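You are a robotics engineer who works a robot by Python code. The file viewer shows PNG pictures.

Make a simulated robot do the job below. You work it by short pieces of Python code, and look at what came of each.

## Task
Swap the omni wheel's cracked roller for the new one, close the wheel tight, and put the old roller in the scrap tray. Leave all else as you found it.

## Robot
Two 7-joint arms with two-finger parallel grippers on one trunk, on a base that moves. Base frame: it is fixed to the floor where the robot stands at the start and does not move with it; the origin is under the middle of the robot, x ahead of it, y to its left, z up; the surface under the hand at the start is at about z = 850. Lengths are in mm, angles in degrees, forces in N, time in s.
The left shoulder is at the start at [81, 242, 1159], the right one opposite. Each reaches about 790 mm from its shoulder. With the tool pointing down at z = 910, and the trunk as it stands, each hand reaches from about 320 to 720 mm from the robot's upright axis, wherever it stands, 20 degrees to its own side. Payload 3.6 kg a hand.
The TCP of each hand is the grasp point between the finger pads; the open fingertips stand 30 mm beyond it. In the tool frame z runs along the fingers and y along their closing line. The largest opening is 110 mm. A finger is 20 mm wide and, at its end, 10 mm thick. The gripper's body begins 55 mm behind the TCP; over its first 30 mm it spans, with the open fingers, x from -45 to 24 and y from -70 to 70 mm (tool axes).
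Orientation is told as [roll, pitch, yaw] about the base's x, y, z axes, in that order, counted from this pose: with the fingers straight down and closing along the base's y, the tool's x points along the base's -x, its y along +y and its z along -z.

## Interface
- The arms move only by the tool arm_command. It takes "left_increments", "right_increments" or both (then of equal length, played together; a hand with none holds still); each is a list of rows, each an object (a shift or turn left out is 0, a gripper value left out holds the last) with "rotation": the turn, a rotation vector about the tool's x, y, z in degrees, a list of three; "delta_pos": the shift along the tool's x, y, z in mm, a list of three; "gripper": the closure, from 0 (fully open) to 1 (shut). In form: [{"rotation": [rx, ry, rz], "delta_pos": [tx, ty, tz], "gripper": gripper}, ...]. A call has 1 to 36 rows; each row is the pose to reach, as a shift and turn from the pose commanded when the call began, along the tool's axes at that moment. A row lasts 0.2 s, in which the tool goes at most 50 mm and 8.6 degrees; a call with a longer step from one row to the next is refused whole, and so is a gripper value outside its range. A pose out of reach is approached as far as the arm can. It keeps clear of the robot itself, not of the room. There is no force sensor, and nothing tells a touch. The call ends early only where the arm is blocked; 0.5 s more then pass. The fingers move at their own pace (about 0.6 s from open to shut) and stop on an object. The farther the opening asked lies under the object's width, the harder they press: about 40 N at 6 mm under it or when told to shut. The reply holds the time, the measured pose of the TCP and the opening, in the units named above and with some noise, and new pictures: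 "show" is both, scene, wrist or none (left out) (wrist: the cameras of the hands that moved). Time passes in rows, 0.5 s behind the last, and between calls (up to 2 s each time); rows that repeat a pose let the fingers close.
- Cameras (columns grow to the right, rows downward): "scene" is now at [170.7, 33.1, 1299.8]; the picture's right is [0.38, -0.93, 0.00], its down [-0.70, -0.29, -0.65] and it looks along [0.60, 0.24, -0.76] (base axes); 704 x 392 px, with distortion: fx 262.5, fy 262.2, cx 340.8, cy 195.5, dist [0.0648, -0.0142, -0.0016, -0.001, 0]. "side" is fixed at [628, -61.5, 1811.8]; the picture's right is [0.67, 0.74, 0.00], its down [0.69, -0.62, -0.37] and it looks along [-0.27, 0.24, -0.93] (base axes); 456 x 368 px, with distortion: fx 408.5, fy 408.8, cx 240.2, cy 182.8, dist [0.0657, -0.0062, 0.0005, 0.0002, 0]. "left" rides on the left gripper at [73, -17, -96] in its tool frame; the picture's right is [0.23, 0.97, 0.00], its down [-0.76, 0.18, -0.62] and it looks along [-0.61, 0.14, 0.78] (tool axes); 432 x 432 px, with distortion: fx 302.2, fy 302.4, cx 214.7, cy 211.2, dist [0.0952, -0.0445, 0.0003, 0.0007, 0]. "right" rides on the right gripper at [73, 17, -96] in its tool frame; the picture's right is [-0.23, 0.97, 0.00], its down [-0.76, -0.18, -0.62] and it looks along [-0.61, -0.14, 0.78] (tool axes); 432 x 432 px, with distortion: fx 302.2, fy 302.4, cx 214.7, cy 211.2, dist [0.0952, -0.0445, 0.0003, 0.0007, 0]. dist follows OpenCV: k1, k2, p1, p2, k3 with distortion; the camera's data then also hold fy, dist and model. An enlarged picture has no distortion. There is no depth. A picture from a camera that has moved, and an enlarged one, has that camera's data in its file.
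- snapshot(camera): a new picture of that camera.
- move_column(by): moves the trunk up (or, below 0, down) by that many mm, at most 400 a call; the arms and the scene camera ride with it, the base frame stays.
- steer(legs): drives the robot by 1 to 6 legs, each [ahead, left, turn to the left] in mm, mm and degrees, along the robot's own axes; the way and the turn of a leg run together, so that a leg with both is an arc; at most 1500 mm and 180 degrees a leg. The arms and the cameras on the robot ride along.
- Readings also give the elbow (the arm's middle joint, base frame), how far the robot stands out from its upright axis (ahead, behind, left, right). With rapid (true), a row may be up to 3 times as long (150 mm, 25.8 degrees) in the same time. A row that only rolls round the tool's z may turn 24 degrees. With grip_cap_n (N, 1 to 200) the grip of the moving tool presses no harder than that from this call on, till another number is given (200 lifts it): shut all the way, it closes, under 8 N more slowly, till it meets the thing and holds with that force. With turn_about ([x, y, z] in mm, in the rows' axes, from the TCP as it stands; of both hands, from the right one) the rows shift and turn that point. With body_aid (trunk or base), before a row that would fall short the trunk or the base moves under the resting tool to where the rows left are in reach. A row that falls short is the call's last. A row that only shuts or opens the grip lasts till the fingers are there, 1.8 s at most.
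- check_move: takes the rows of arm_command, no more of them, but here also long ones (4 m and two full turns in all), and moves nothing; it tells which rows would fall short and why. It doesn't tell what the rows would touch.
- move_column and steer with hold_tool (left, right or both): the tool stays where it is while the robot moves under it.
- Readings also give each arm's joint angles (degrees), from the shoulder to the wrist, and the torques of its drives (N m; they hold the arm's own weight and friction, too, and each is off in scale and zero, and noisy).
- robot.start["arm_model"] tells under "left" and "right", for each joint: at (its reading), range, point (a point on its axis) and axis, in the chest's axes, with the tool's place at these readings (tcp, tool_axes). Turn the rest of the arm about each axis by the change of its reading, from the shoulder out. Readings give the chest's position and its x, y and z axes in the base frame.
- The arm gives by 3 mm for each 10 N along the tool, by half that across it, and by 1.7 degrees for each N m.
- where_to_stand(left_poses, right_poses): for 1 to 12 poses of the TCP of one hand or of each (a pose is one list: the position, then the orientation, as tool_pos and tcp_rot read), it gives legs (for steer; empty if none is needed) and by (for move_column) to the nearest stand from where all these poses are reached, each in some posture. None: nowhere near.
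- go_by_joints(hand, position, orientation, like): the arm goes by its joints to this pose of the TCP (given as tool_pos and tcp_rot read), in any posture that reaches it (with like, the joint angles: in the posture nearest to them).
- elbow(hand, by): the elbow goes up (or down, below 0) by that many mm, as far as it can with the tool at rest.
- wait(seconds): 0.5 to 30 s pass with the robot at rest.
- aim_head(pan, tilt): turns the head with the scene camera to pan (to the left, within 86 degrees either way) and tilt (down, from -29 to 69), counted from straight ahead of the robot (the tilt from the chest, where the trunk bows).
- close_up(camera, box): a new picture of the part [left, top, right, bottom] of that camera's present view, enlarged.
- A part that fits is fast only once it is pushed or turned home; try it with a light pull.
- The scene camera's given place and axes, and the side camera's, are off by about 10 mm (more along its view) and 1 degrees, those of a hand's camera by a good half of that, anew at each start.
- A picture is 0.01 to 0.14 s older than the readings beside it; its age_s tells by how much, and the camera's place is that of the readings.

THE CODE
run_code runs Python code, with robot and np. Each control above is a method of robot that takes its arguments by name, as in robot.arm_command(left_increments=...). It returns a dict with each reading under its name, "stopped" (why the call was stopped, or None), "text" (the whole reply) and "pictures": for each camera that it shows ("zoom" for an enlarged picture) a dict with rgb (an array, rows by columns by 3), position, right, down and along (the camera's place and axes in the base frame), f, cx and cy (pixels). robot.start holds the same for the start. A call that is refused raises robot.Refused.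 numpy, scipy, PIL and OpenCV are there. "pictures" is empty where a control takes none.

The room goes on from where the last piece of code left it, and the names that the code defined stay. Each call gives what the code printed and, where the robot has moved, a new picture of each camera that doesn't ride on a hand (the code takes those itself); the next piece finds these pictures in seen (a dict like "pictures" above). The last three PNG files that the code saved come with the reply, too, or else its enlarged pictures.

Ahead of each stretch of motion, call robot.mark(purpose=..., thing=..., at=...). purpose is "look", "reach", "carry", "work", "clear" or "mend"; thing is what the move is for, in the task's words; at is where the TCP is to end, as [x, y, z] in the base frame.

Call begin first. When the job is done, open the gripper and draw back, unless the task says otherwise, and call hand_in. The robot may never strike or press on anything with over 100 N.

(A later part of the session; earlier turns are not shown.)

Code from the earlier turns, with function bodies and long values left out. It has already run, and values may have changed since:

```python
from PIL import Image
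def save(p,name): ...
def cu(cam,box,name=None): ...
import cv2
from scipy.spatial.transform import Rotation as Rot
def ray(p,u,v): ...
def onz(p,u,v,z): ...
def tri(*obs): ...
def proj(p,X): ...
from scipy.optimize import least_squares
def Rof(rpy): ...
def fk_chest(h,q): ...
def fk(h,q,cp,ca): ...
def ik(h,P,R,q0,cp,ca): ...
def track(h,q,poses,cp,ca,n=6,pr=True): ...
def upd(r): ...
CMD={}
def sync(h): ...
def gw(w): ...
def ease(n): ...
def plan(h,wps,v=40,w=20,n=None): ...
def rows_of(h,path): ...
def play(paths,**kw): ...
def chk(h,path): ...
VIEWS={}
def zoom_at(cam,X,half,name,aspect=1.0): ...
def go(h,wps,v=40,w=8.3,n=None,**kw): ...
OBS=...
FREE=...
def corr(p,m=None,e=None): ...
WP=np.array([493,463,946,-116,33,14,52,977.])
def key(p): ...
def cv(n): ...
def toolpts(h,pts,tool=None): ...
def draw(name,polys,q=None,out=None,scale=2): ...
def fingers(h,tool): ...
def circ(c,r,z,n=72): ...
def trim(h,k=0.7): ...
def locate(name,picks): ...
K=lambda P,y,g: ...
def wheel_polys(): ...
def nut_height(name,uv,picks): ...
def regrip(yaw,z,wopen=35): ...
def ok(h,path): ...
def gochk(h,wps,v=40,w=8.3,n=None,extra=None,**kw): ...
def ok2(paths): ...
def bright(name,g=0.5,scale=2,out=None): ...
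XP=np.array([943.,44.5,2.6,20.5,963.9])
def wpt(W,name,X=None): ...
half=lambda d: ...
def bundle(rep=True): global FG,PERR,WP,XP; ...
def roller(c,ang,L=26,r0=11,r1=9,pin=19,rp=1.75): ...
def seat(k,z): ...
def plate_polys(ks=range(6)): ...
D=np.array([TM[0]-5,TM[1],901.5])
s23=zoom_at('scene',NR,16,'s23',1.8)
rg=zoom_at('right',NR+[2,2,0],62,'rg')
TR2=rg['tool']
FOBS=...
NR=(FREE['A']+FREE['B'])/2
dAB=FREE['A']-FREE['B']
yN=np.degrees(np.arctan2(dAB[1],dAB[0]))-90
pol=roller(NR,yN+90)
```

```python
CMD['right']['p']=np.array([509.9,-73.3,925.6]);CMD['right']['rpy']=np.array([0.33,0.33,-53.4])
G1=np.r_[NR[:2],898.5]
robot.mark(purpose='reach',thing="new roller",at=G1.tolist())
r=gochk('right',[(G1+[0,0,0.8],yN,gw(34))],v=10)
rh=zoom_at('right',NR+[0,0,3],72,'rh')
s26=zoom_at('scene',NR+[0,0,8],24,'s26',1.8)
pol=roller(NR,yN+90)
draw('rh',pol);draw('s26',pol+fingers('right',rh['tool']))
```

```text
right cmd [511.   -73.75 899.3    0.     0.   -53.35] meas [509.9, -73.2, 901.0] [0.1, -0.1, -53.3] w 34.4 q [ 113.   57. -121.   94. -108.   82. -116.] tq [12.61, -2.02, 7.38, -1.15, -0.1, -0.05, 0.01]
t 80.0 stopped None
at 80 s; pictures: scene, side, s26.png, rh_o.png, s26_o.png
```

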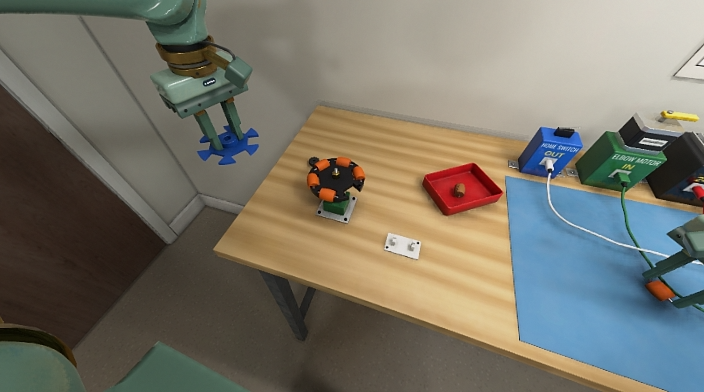

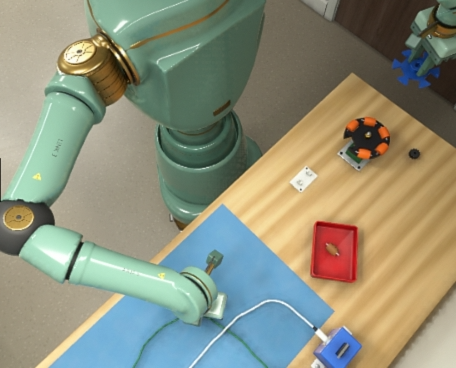

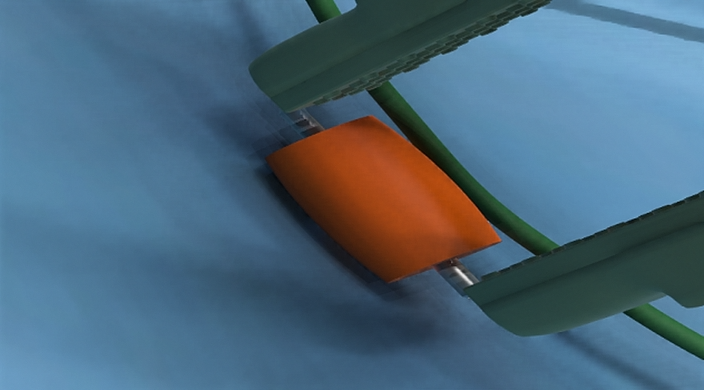

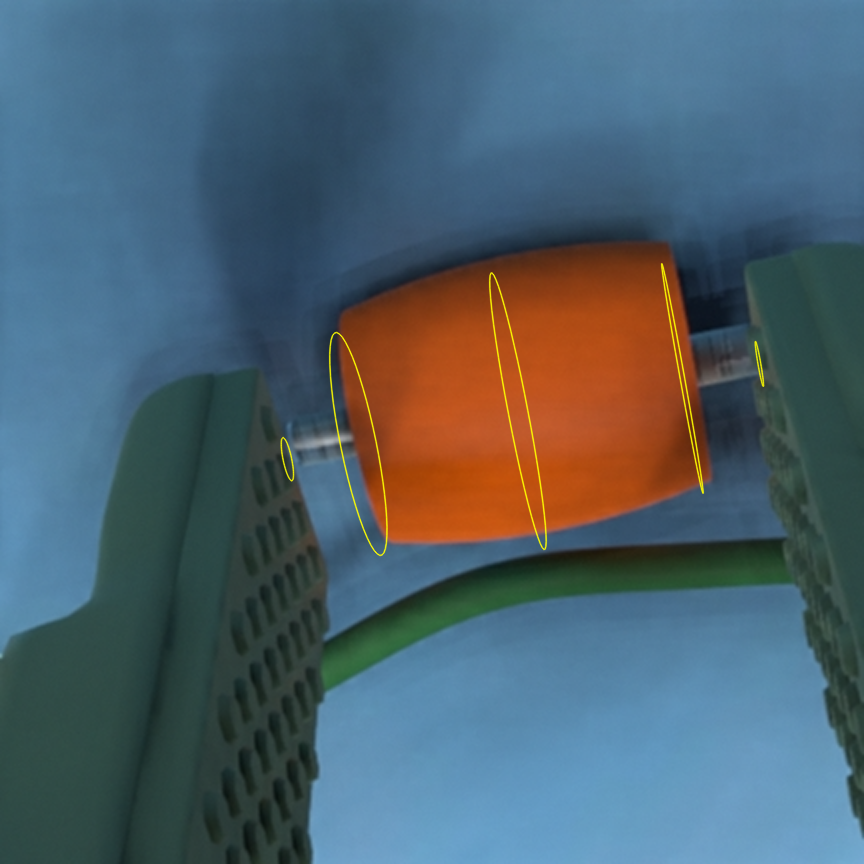

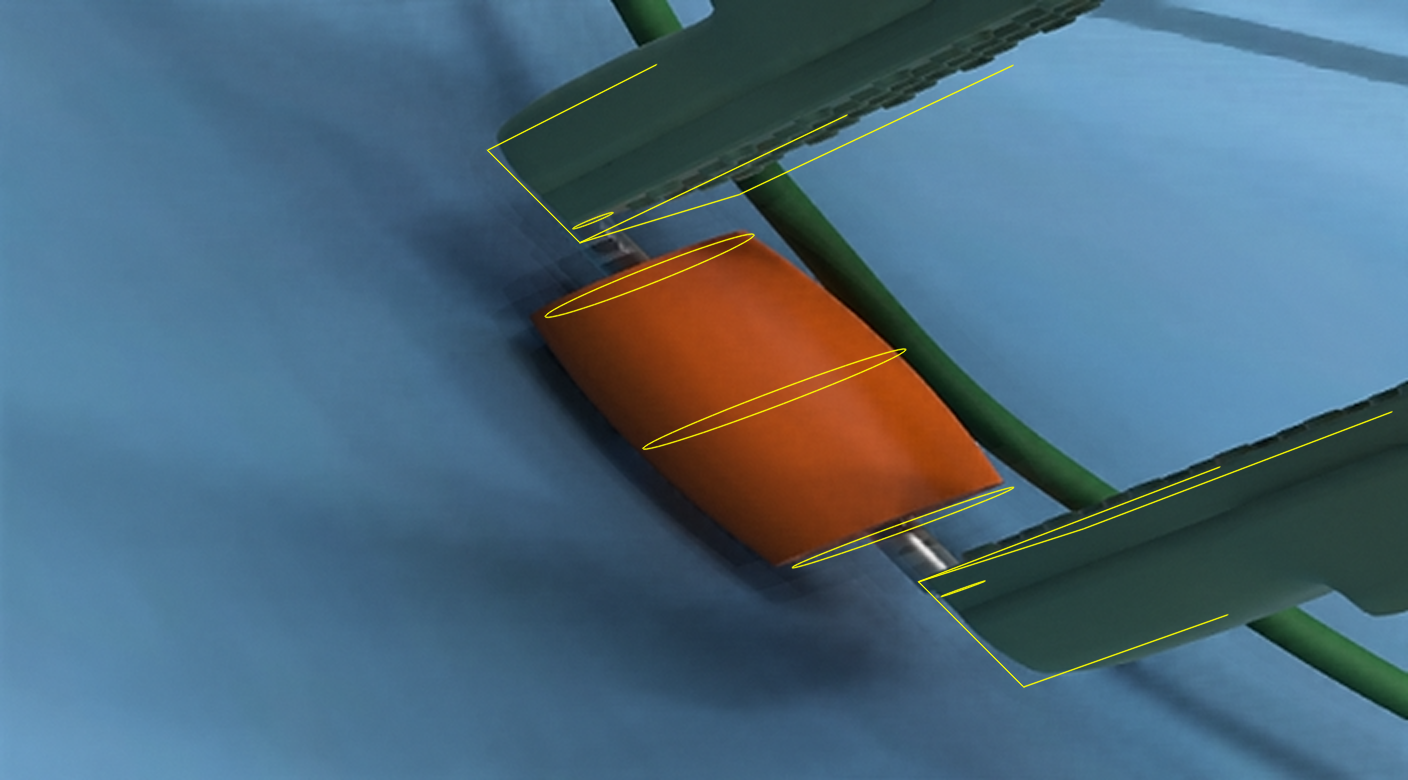

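```python
def toolcam(name):
    p=VIEWS[name];q=corr(p);P,rpy,_=p['tool'];R=Rof(rpy)
    q=dict(q);q.update(position=R.T@(q['position']-P),right=R.T@q['right'],down=R.T@q['down'],along=R.T@q['along']);return q
def barrel(c,ay,az,L=25.9,r0=11,r1=9):
    Rr=Rot.from_euler('xz',[ay,az],degrees=True).as_matrix();t=np.linspace(0,2*np.pi,90,endpoint=False);pts=[]
    for s in np.linspace(-1,1,15):
        r=r0-(r0-r1)*s*s;pts.append(np.c_[r*np.cos(t),np.full_like(t,s*L/2),r*np.sin(t)])
    return np.vstack(pts)@Rr.T+c
def fit_roller(name,c0,kind='orange',skip_fingers=True,show=True):
    q=toolcam(name);im=np.asarray(VIEWS[name]['rgb']).astype(float)
    R_,G_,B_=im[...,0],im[...,1],im[...,2]
    sc=cv2.GaussianBlur((R_-B_)/(R_+B_+10),(0,0),0.6)
    m=((R_>1.5*G_)&(R_>2.2*B_)&(R_>45)).astype(np.uint8)
    n,lab=cv2.connectedComponents(m);u,v=proj(q,c0)[0];m=(lab==lab[int(v),int(u)]).astype(np.uint8)
    cn=max(cv2.findContours(m,cv2.RETR_EXTERNAL,cv2.CHAIN_APPROX_NONE)[0],key=len)[:,0].astype(float)
    if skip_fingers:
        fm=((G_>R_*1.1)&(G_>B_*1.02)).astype(np.uint8);fm=cv2.dilate(fm,np.ones((9,9),np.uint8));cn=cn[fm[cn[:,1].astype(int),cn[:,0].astype(int)]==0]
    cn=cn[::3]
    def f(x):
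        hull=cv2.convexHull(proj(q,barrel(x[:3],x[3],x[4])).astype(np.float32))
        return np.r_[[cv2.pointPolygonTest(hull,(float(a),float(b)),True)-0.6 for a,b in cn],x[3]/0.5,x[4]/3]
    s=least_squares(f,np.r_[c0,0,0],diff_step=None,x_scale=1,jac=lambda x:np.array([(f(x+d)-f(x-d))/0.1 for d in np.eye(5)*0.05]).T,loss='soft_l1')
    print(name,'roller in tool',s.x,'rms',np.sqrt((s.fun**2).mean()).round(2),len(cn))
    if show:
        hull=cv2.convexHull(proj(q,barrel(s.x[:3],s.x[3],s.x[4])).astype(np.float32))[:,0]
        o=cv2.resize(np.ascontiguousarray(VIEWS[name]['rgb']),None,fx=2,fy=2,interpolation=cv2.INTER_CUBIC)
        cv2.polylines(o,[np.round(((hull+.5)*2-.5)*16).astype(np.int32)],True,(255,255,0),1,cv2.LINE_AA,4);Image.fromarray(o).save(name+'_f.png')
    return s.x
x1=fit_roller('rg',np.array([0,1,61.]));x2=fit_roller('rh',np.array([0,1,35.]))
print(toolpts(None,x1[:3],rg['tool']),toolpts(None,x2[:3],rh['tool']))
```

```text
rg roller in tool [-2.62  0.23 62.82  0.86  0.06] rms 0.87 186
rh roller in tool [-0.76  1.21 38.15  1.28  0.8 ] rms 0.85 183
[[512.11 -75.11 863.57]] [[511.42 -73.1  862.86]]
at 80 s; pictures: rg_f.png, rh_f.png
```

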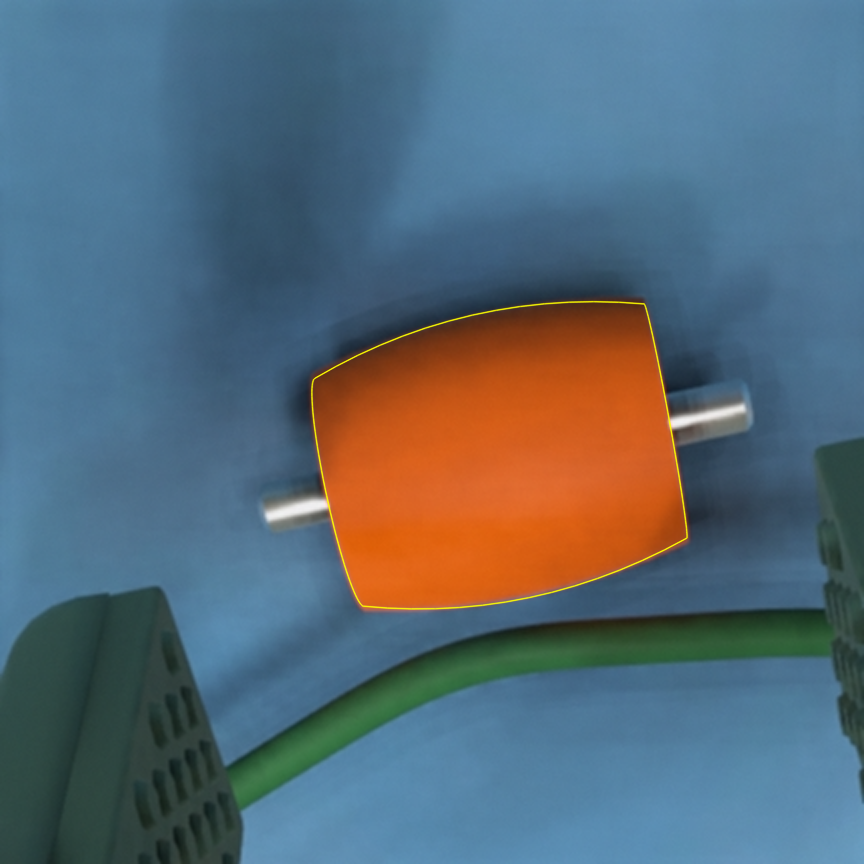

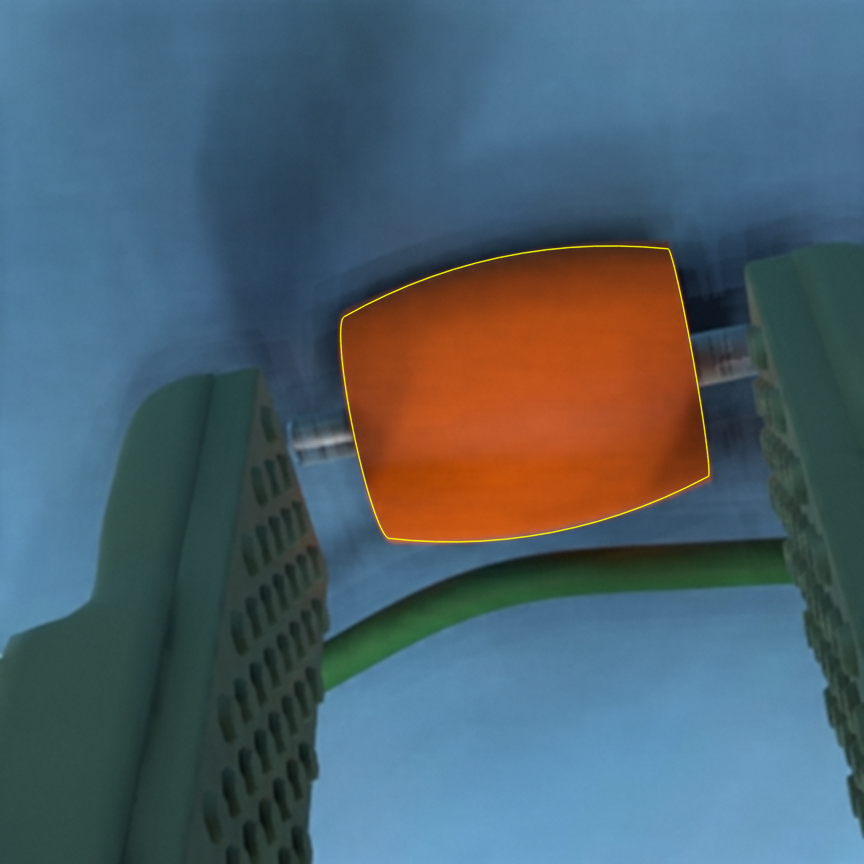

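```python
Rr=Rof([0,0,yN]);cur=CMD['right']['p'].copy()
G1=cur+Rr@np.array([0,1.2,2.8])
robot.mark(purpose='reach',thing="new roller",at=[511,-73.7,898.3])
r=play({'right':[K(G1,yN,gw(33)),K(G1,yN,gw(31)),K(G1,yN,1.0)]},grip_cap_n=20)
ri=zoom_at('right',toolpts('right',[0,0,33])[0],72,'ri')
x3=fit_roller('ri',np.array([0,0,35.]))
s27=zoom_at('scene',NR+[0,0,8],24,'s27',1.8)
```

```text
right cmd [511.96 -73.04 896.5    0.     0.   -53.35] meas [510.8, -72.4, 897.9] [0.0, -0.1, -53.3] w 25.2 q [ 112.   57. -121.   94. -108.   82. -116.] tq [12.5, -0.84, 6.54, -0.93, -0.11, 0.07, 0.01]
t 81.2 stopped None
ri roller in tool [-3.09  1.57 36.39  1.31 -1.25] rms 0.93 142
at 81 s; pictures: scene, side, ri.png, ri_f.png, s27.png
```

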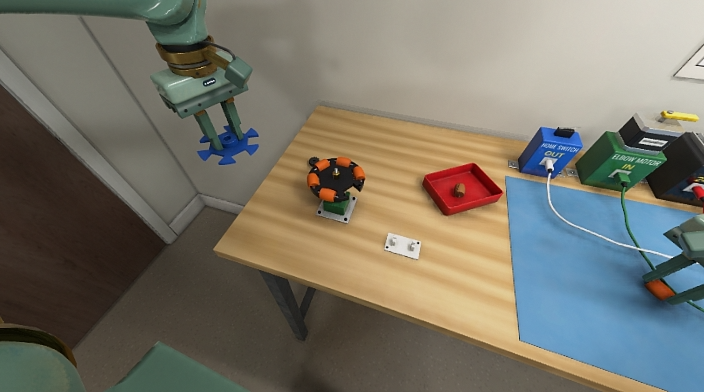

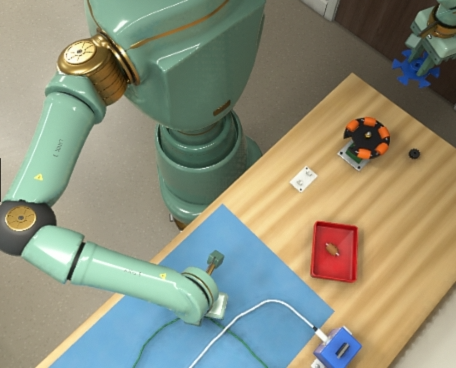

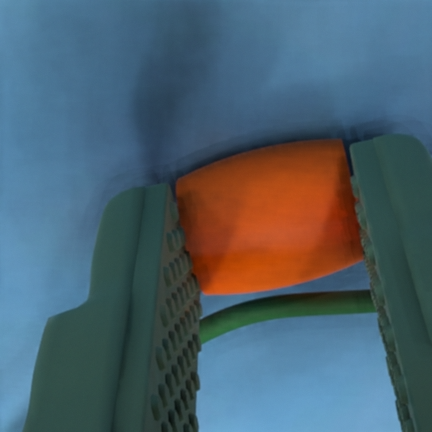

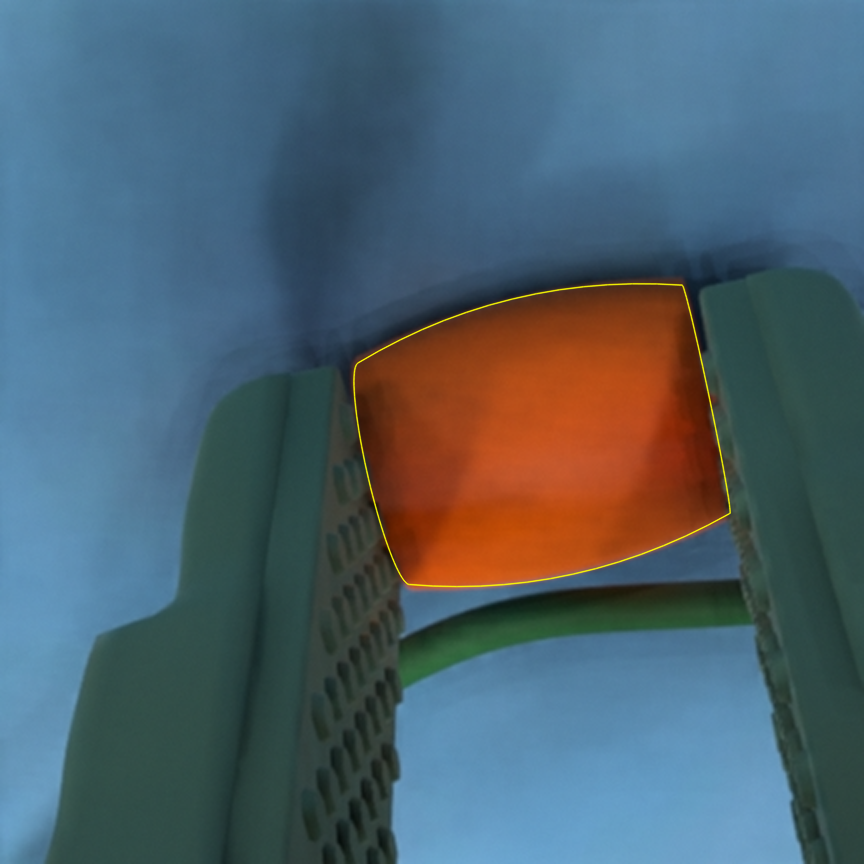

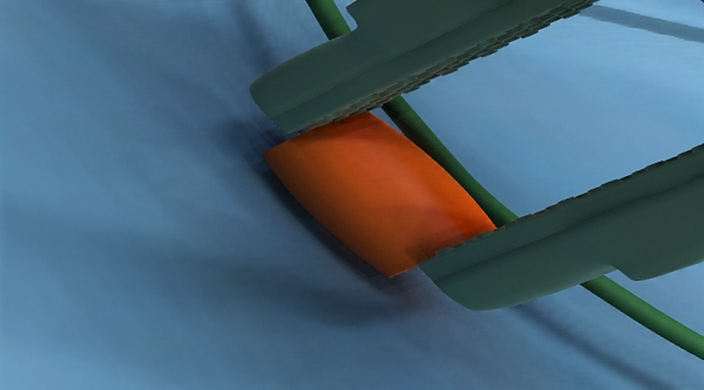

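```python
SEAT=seat(0,XP[0]-2.2);yR=WP[3];print(SEAT,yR)
cur=CMD['right']['p'].copy()
robot.mark(purpose='carry',thing="new roller",at=[SEAT[0],SEAT[1],974])
r=gochk('right',[(cur+[0,0,25],yN,None),(cur+[-3,35,75],yN-7,None),([470,370,1012],yR+4,None),([SEAT[0]+1,SEAT[1]-3,1005],yR,None),([SEAT[0]+1,SEAT[1]-1,990],yR,None)],v=[16,36,44,32,14])
rj=zoom_at('right',seat(0,950)+[3,6,0],95,'rj')
rk=zoom_at('right',toolpts('right',[0,0,33])[0],60,'rk')
s28=zoom_at('scene',[470,440,950],20,'s28',1.8)
bright('rj');bright('rk',0.8);bright('s28',0.7)
```

```text
[462.85 428.33 939.5 ] -116.4665989165867
right cmd [ 463.85  427.33  990.      0.      0.   -116.47] meas [461.6, 428.0, 991.4] [0.0, -0.3, -116.5] w 25.2 q [ 110.  -15. -100.   64. -107.  101.  -17.] tq [14.36, 2.97, 6.7, -1.57, -0.13, -0.08, -0.04]
t 85.0 stopped None
at 85 s; pictures: scene, side, rj_b.png, rk_b.png, s28_b.png
```

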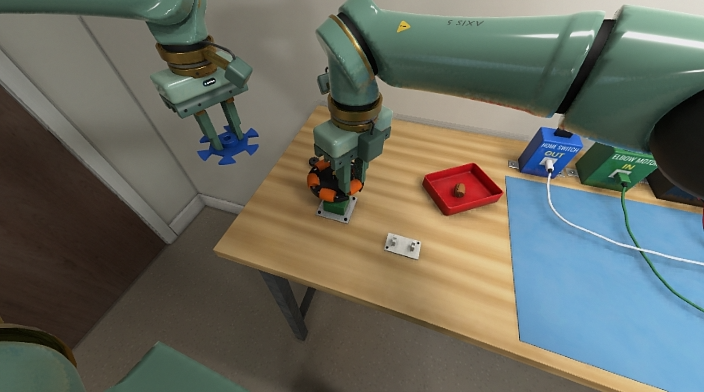

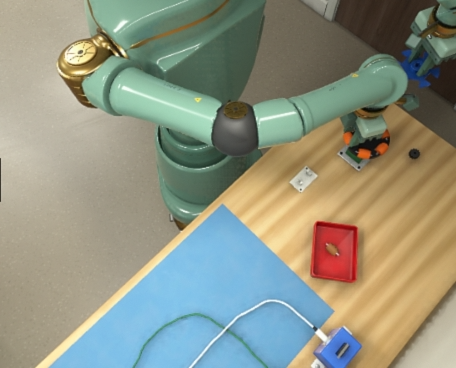

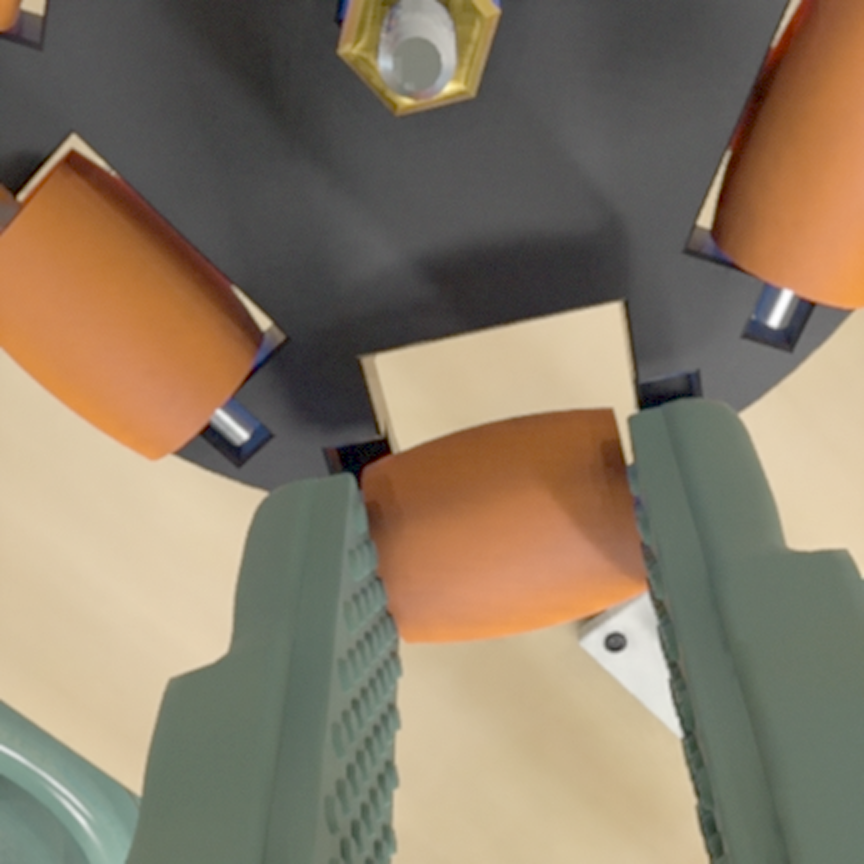

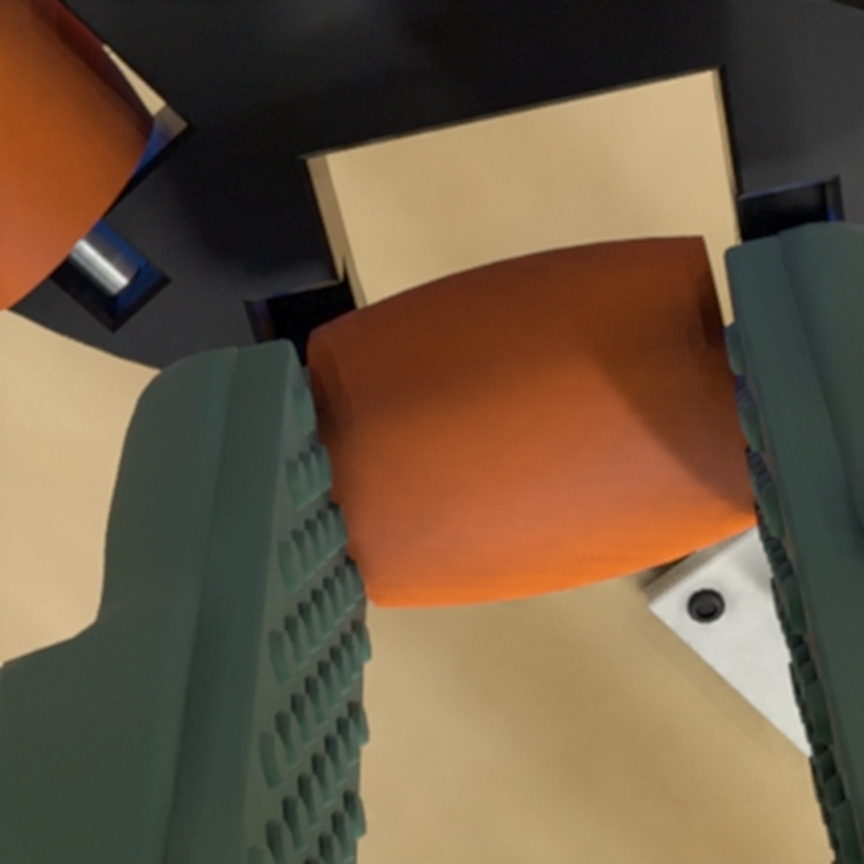

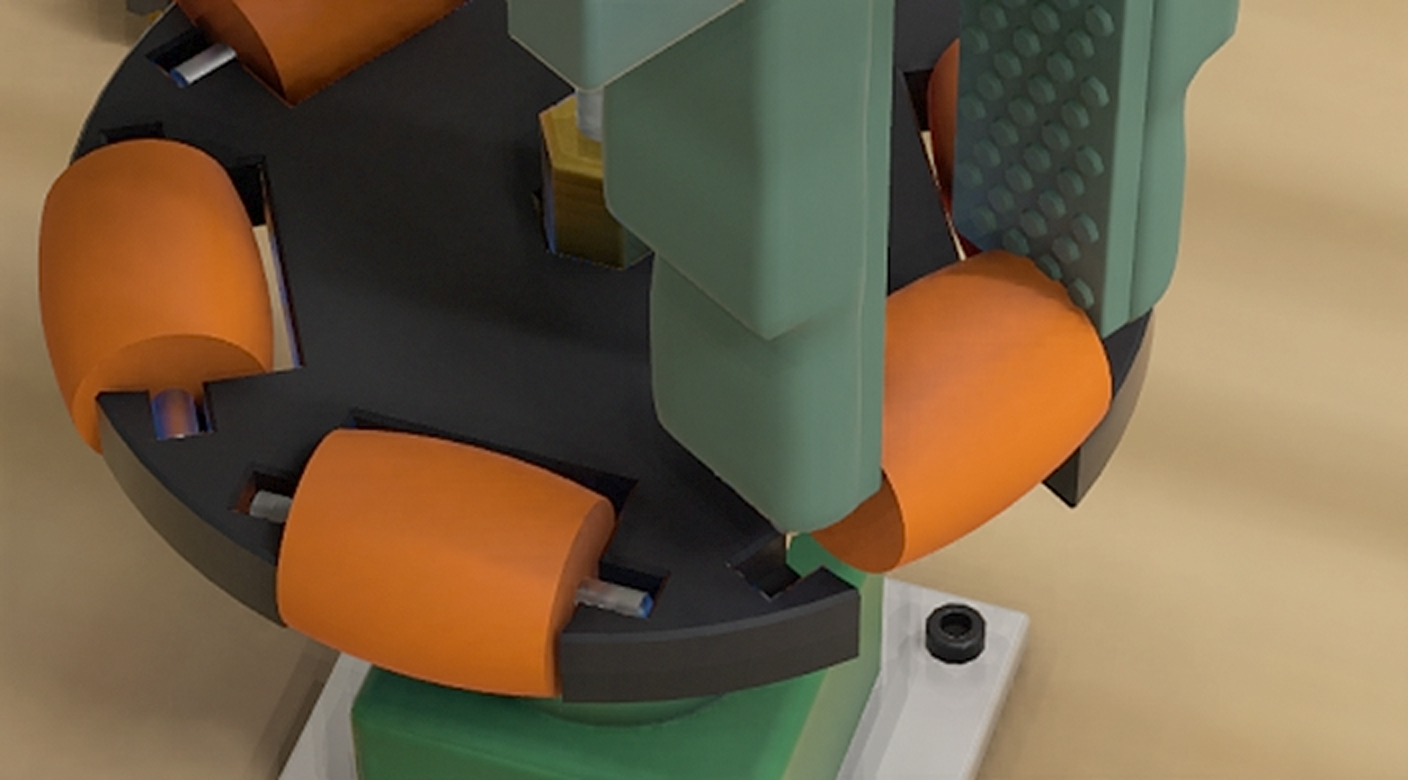

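```python
pk=half({'B0i-':(357,356),'B0i+':(627,297),'B1i-':(683,251),'B5i+':(288,338),'B5i-':(74,129),'stud':(415,66),'r-+':(615,642),'S5+i':(273,434),'S5+o':(238,467),'S1-i':(741,337),'S1-o':(792,352),'S0-i':(322,448),'S0+i':(701,368),'B4i+':(42,48)})
Pt=locate('rj',pk);OBS['rj']=pk
def locate_fixed(name,picks):
    p=VIEWS[name];X=np.array([FREE[n] if n in FREE else wpt(WP,n) for n in picks]);uv=np.array(list(picks.values()),float)
    def f(e): return np.r_[(proj(corr(p,None,e),X)-uv).ravel()/1.2,e[:3]/1.5,e[3:]/0.15]
    s=least_squares(f,np.zeros(6));PERR[key(p)]=s.x;print(name,'res',(s.fun[:-6]*1.2).round(1),s.x)
locate_fixed('s28',half({'B5i+':(639,480),'B5i-':(351,408),'B5o+':(561,633),'B4i+':(302,367),'B4i-':(264,156),'B4o+':(97,393),'B3i+':(292,106),'B0o-':(859,591),'S5+i':(670,571),'S5+o':(651,617),'S0-i':(727,564),'S0-o':(770,600),'S3+o':(145,57),'b+-':(955,626)}))
def fit_world(obs,c0,yaw,L=25.9,r0=11.05,r1=9.05):
    def f(x):
        pts=barrel(np.zeros(3),x[3],yaw+x[4],L,r0,r1)+x[:3];res=[]
        for name,cn in obs:
            hull=cv2.convexHull(proj(cv(name),pts).astype(np.float32))
            res+=[cv2.pointPolygonTest(hull,((a+.5)/2-.5,(b+.5)/2-.5),True) for a,b in cn]
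        return np.r_[res,x[3]/1,x[4]/1]
    s=least_squares(f,np.r_[c0,0,0],jac=lambda x:np.array([(f(x+d)-f(x-d))/0.1 for d in np.eye(5)*0.05]).T)
    print('roller',s.x,'res',s.fun.round(1));return s.x
x=fit_world([('rk',[(312,332),(380,301),(450,276),(580,245),(690,236),(706,255),(720,310),(378,605),(450,604),(600,582),(680,556),(748,525),(308,355)]),
             ('s28',[(815,538),(850,563),(880,572),(950,535),(1040,478),(1108,408),(1111,380),(1090,315),(1050,270),(1005,250),(950,264),(890,297)])],SEAT+[0,0,17],yR)
Rr=Rof([0,0,yR]);print('offset from seat (tool axes)',Rr.T@(x[:3]-SEAT),'in tool',Rr.T@(x[:3]-Pt))
# where do the five seated rollers sit, by the same measure?
x5=fit_world([('s28',[(283,520),(303,470),(335,432),(400,431),(480,447),(560,478),(608,503),(281,622),(350,660),(450,688),(545,696)]),
              ('rj',[(72,149),(30,192),(150,212),(230,286),(262,336),(215,410),(160,459),(80,415),(10,350)])],seat(5,939.5),yR+300)
print('seated 5 offset',x5[:3]-seat(5,XP[0]-2.2))
```

```text
res [ 2.9  1.7 -2.9  2.9  2.1 -1.6 -1.3 -0.4  0.4  3.8 -0.1 -2.   0.2 -0.6  0.4  0.4  1.1 -0.9  0.4 -0.9 -1.1 -1.1  1.2  0.2 -1.8  1.1 -1.1 -2.1] e [-1.33 -0.86 -0.23 -0.01  0.06  0.12] tool read [461.6 428.  991.4] tool seen [460.29 427.02 991.23]
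s28 res [-3.3  1.6  2.3  2.2  0.3  1.3 -0.9 -2.1 -1.9  1.6  0.3 -0.1  0.  -2.1  0.8 -0.9 -0.2  0.9 -0.7 -0.1  2.  -0.3  0.5 -0.9  1.3 -0.5 -0.4 -0.7] [-1.18 -0.8  -0.3   0.04 -0.06  0.07]
roller [459.5  425.54 954.76  -1.1    1.48] res [-2.7 -0.4  1.  -0.3 -3.2 -0.3 -0.7 -2.  -0.5 -0.1 -0.6 -1.3 -1.4 -2.1 -1.6 -2.8  2.7  1.3 -1.8 -1.2 -2.1 -1.6 -0.7 -0.4  1.7 -1.1  1.5]
offset from seat (tool axes) [ -3.99  -1.76 -15.26] in tool [-1.67 -0.05 36.48]
roller [437.99 465.37 938.83   0.3   -0.47] res [-2.  -1.  -1.  -1.7 -0.6 -0.3 -1.6 -2.3 -2.1 -0.8 -1.4 -1.2  0.3  3.3 -0.5 -1.1 -1.1 -1.9  1.   2.8  0.3 -0.5]
seated 5 offset [-0.46  0.21 -0.67]
at 85 s; pictures: none, as the robot has not moved
```

```python
RIN=np.array([-1.5,0,36.4])
cur=CMD['right']['p'].copy();G2=cur+Rr@np.array([3.7,1.76,4.5])
robot.mark(purpose='carry',thing="new roller",at=[463.5,429.7,975.5])
r=play({'right':[K(cur+Rr@np.array([2.8,1.3,2.0]),yR,1),K(G2,yR,1)]})
rl=zoom_at('right',seat(0,950)+[3,6,0],95,'rl')
s29=zoom_at('scene',[470,440,950],20,'s29',1.8)
bright('rl');bright('s29',0.7)
print((proj(cv('rl'),[wpt(WP,n) if n not in FREE else FREE[n] for n in pk])*2).round(),list(pk))
```

```text
right cmd [ 467.08  429.86  985.5     0.      0.   -116.47] meas [465.2, 429.8, 986.1] [0.0, -0.3, -116.5] w 25.2 q [ 110.  -16. -100.   63. -107.  100.  -18.] tq [14.05, 1.94, 5.86, -1.87, -0.05, -0.01, -0.06]
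t 85.9 stopped None
[[353. 372.]
 [614. 315.]
 [680. 260.]
 [274. 350.]
 [ 58. 153.]
 [397.  89.]
 [618. 628.]
 [264. 446.]
 [230. 476.]
 [736. 346.]
 [785. 361.]
 [315. 459.]
 [692. 381.]
 [ 21.  61.]] ['B0i-', 'B0i+', 'B1i-', 'B5i+', 'B5i-', 'stud', 'r-+', 'S5+i', 'S5+o', 'S1-i', 'S1-o', 'S0-i', 'S0+i', 'B4i+']
at 86 s; pictures: scene, side, s29.png, rl_b.png, s29_b.png
```

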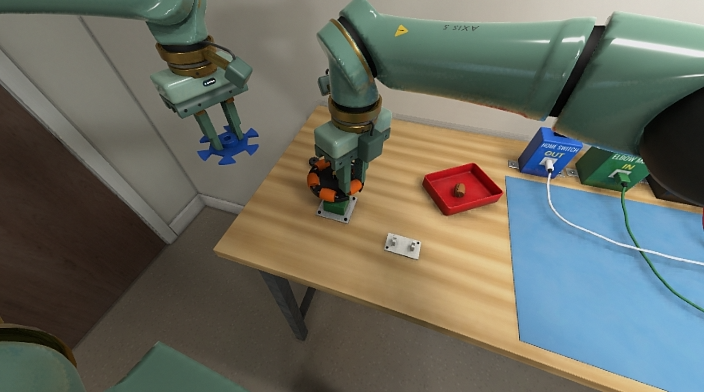

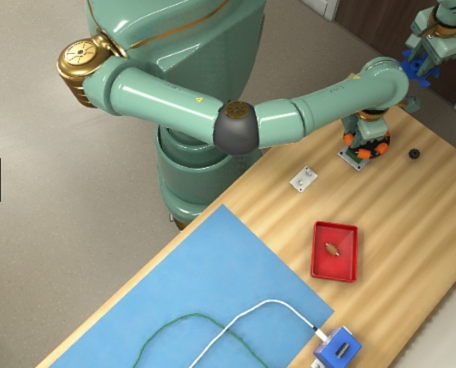

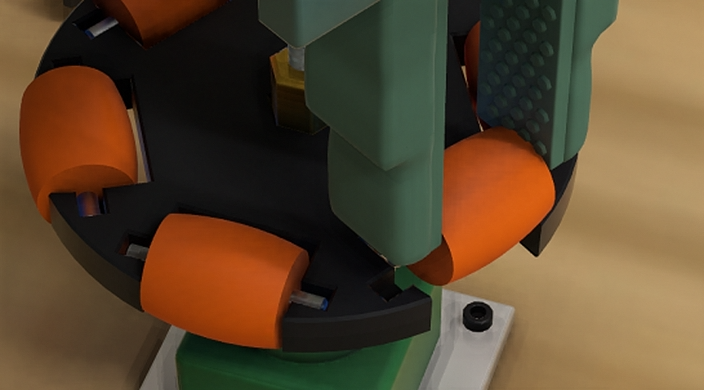

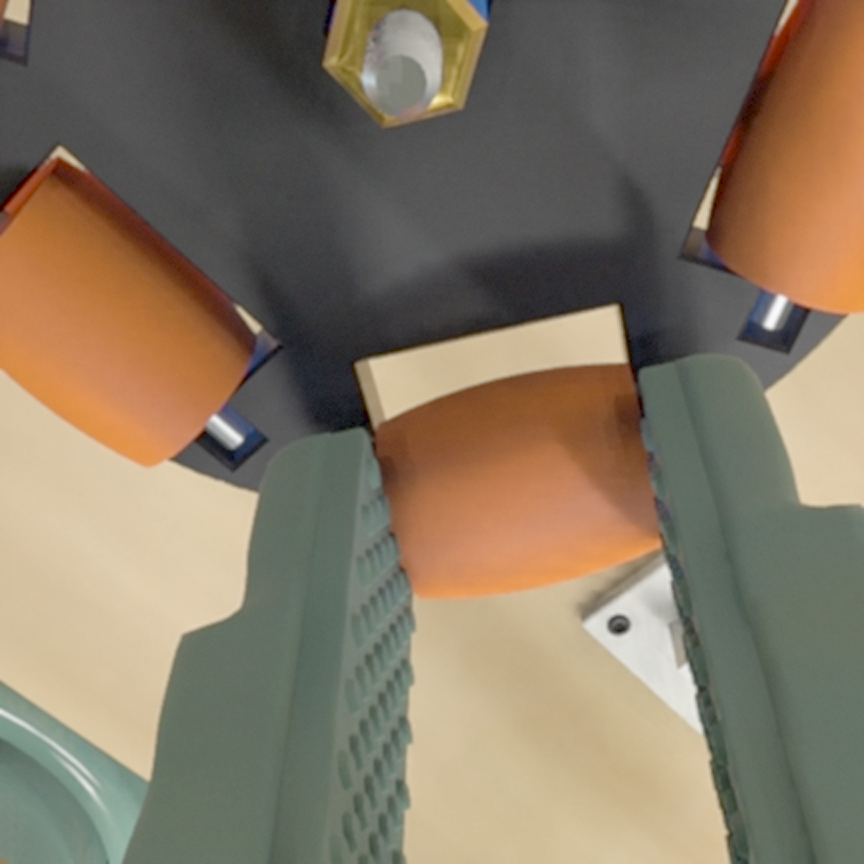

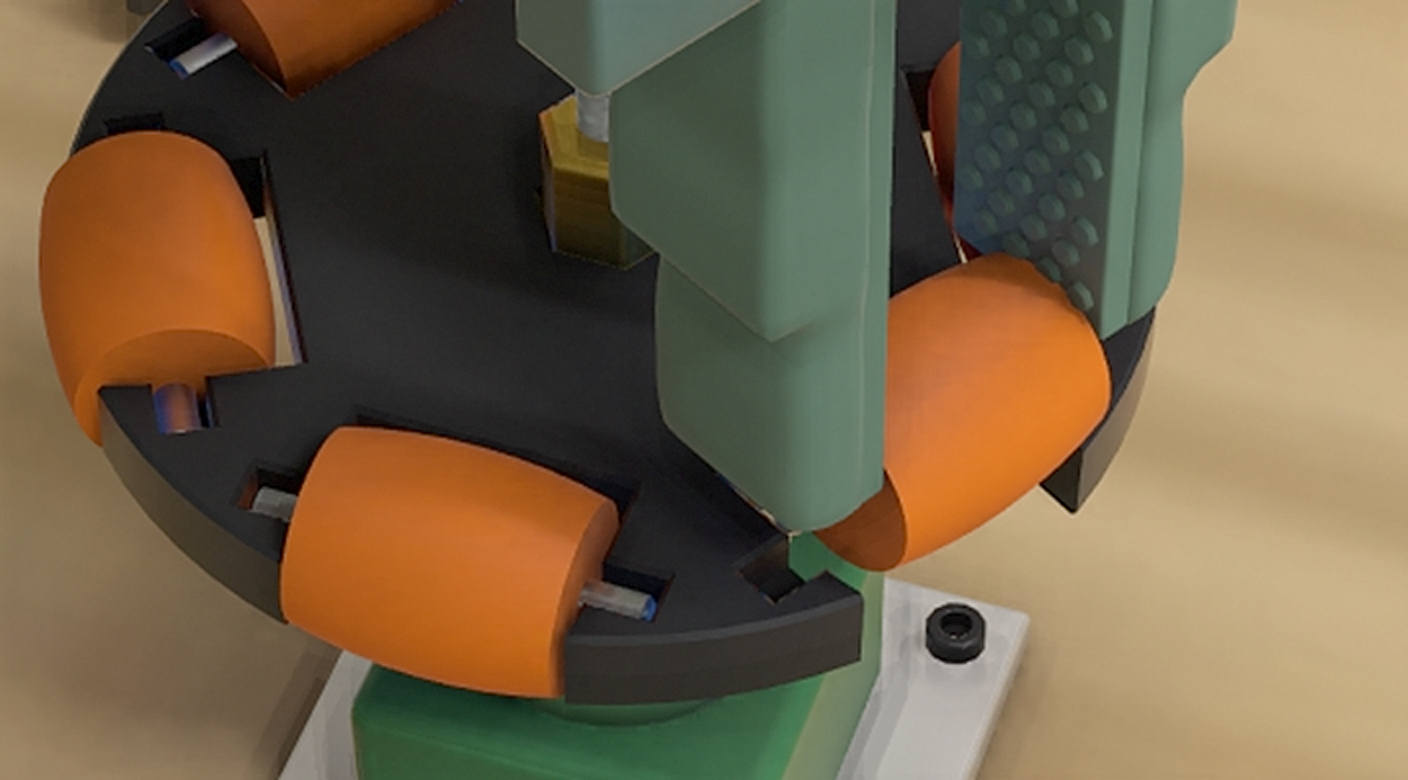

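```python
pk2=half({'B0i-':(353,362),'B0i+':(622,301),'B1i-':(679,256),'B5i+':(283,346),'B5i-':(60,144),'stud':(399,82),'r-+':(619,624),'S5+i':(268,440),'S5+o':(233,472),'S1-i':(737,338),'S1-o':(789,353),'B4i+':(27,64)})
Pt2=locate('rl',pk2)
print('roller offset from seat, tool axes',Rr.T@(Pt2+Rr@RIN-SEAT))
rm=zoom_at('right',toolpts('right',[2,12,38])[0],36,'rm');rn=zoom_at('right',toolpts('right',[2,-12,38])[0],36,'rn')
bright('rm',0.6);bright('rn',0.6)
a=np.asarray(s28['rgb']).astype(np.uint8);b=np.asarray(s29['rgb']).astype(np.uint8)
g=lambda im:((cv2.cvtColor(im,cv2.COLOR_RGB2GRAY)/255.)**0.6*255).astype(np.uint8)
Image.fromarray(cv2.resize(np.dstack([g(a),g(b),g(b)]),None,fx=2,fy=2,interpolation=cv2.INTER_CUBIC)).save('diff.png')
```

```text
res [ 1.7  1.6 -2.9  3.5  1.4 -1.3 -2.5 -1.   1.4  1.7  0.7  0.1  0.8 -0.2 -0.1 -0.1  0.7 -0.9  0.6  0.6 -1.2  0.1 -0.5 -3.8] e [-0.36 -0.05  1.01 -0.04 -0.03 -0.14] tool read [465.2 429.8 986.1] tool seen [464.75 429.79 987.13]
roller offset from seat, tool axes [  0.65   1.05 -11.23]
at 86 s; pictures: rm_b.png, rn_b.png, diff.png
```

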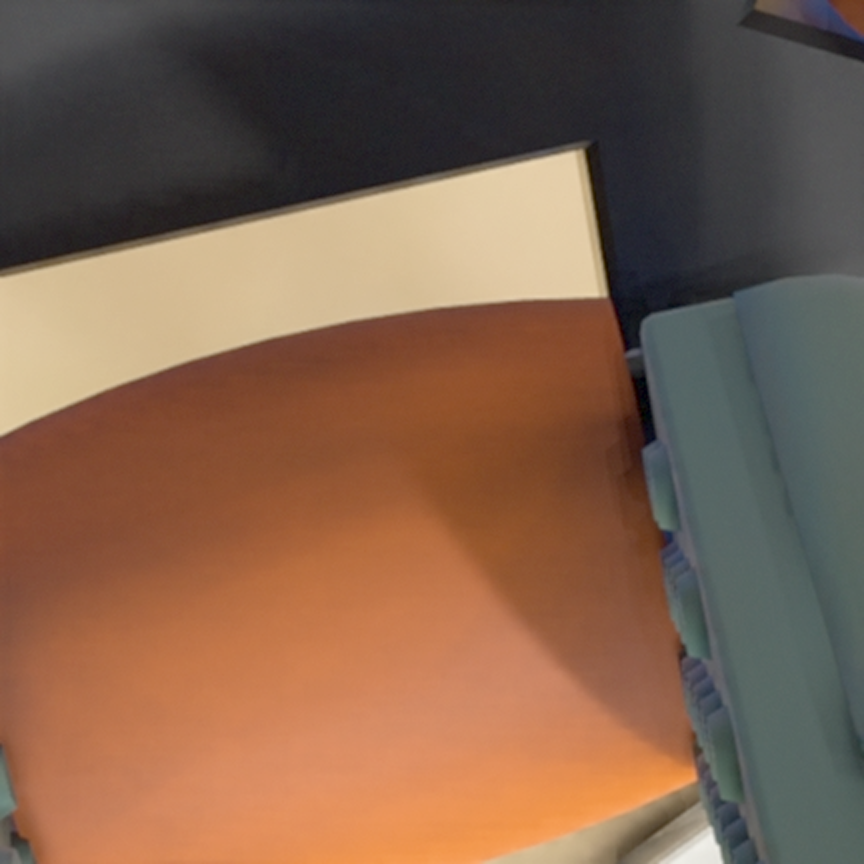

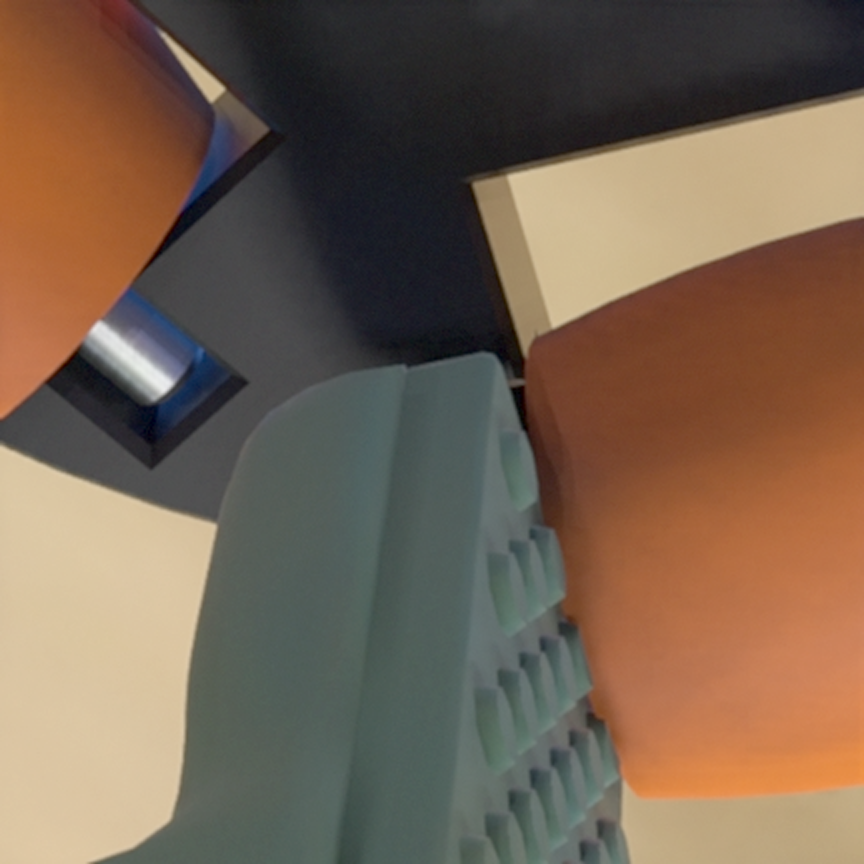

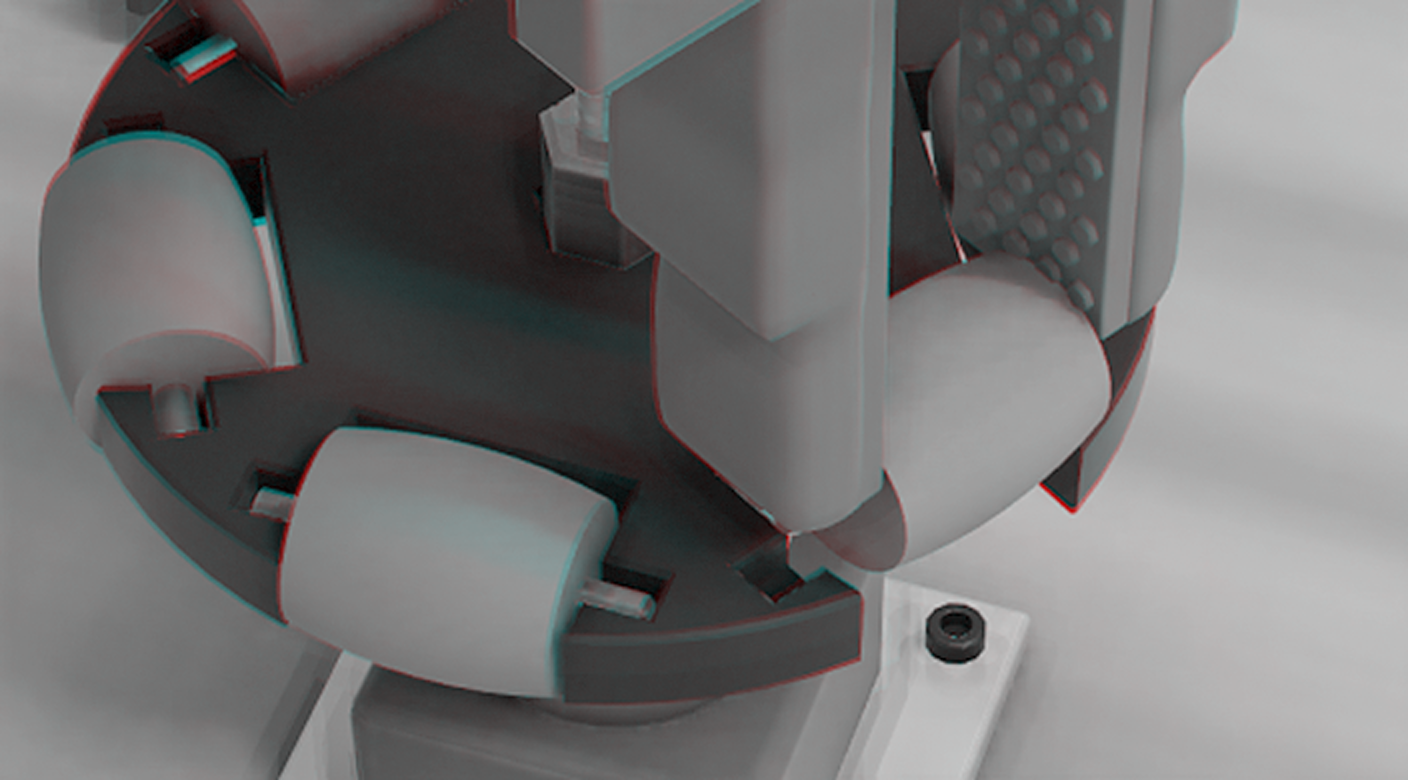

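```python
cur=CMD['right']['p'].copy();G2=cur+Rr@np.array([-0.6,-1.15,0])
robot.mark(purpose='carry',thing="new roller",at=[463.5,429.7,975.5])
r=play({'right':[K(G2,yR,1)]})
ro_=zoom_at('right',seat(0,950)+[3,6,0],95,'ro')
s30=zoom_at('scene',[470,440,950],20,'s30',1.8)
bright('ro')
def diffimg(a,b,name='diff.png'):
    g=lambda im:((cv2.cvtColor(np.asarray(im['rgb']).astype(np.uint8),cv2.COLOR_RGB2GRAY)/255.)**0.6*255).astype(np.uint8)
    Image.fromarray(cv2.resize(np.dstack([g(a),g(b),g(b)]),None,fx=2,fy=2,interpolation=cv2.INTER_CUBIC)).save(name)
diffimg(s28,s30)
```

```text
right cmd [ 465.78  429.84  985.5     0.      0.   -116.47] meas [465.1, 431.1, 985.8] [0.0, -0.3, -116.5] w 25.2 q [ 110.  -16. -100.   63. -107.  100.  -18.] tq [14.21, 2.26, 6.31, -1.56, -0.14, -0.09, 0.01]
t 86.3 stopped None
at 86 s; pictures: scene, side, s30.png, ro_b.png, diff.png
```

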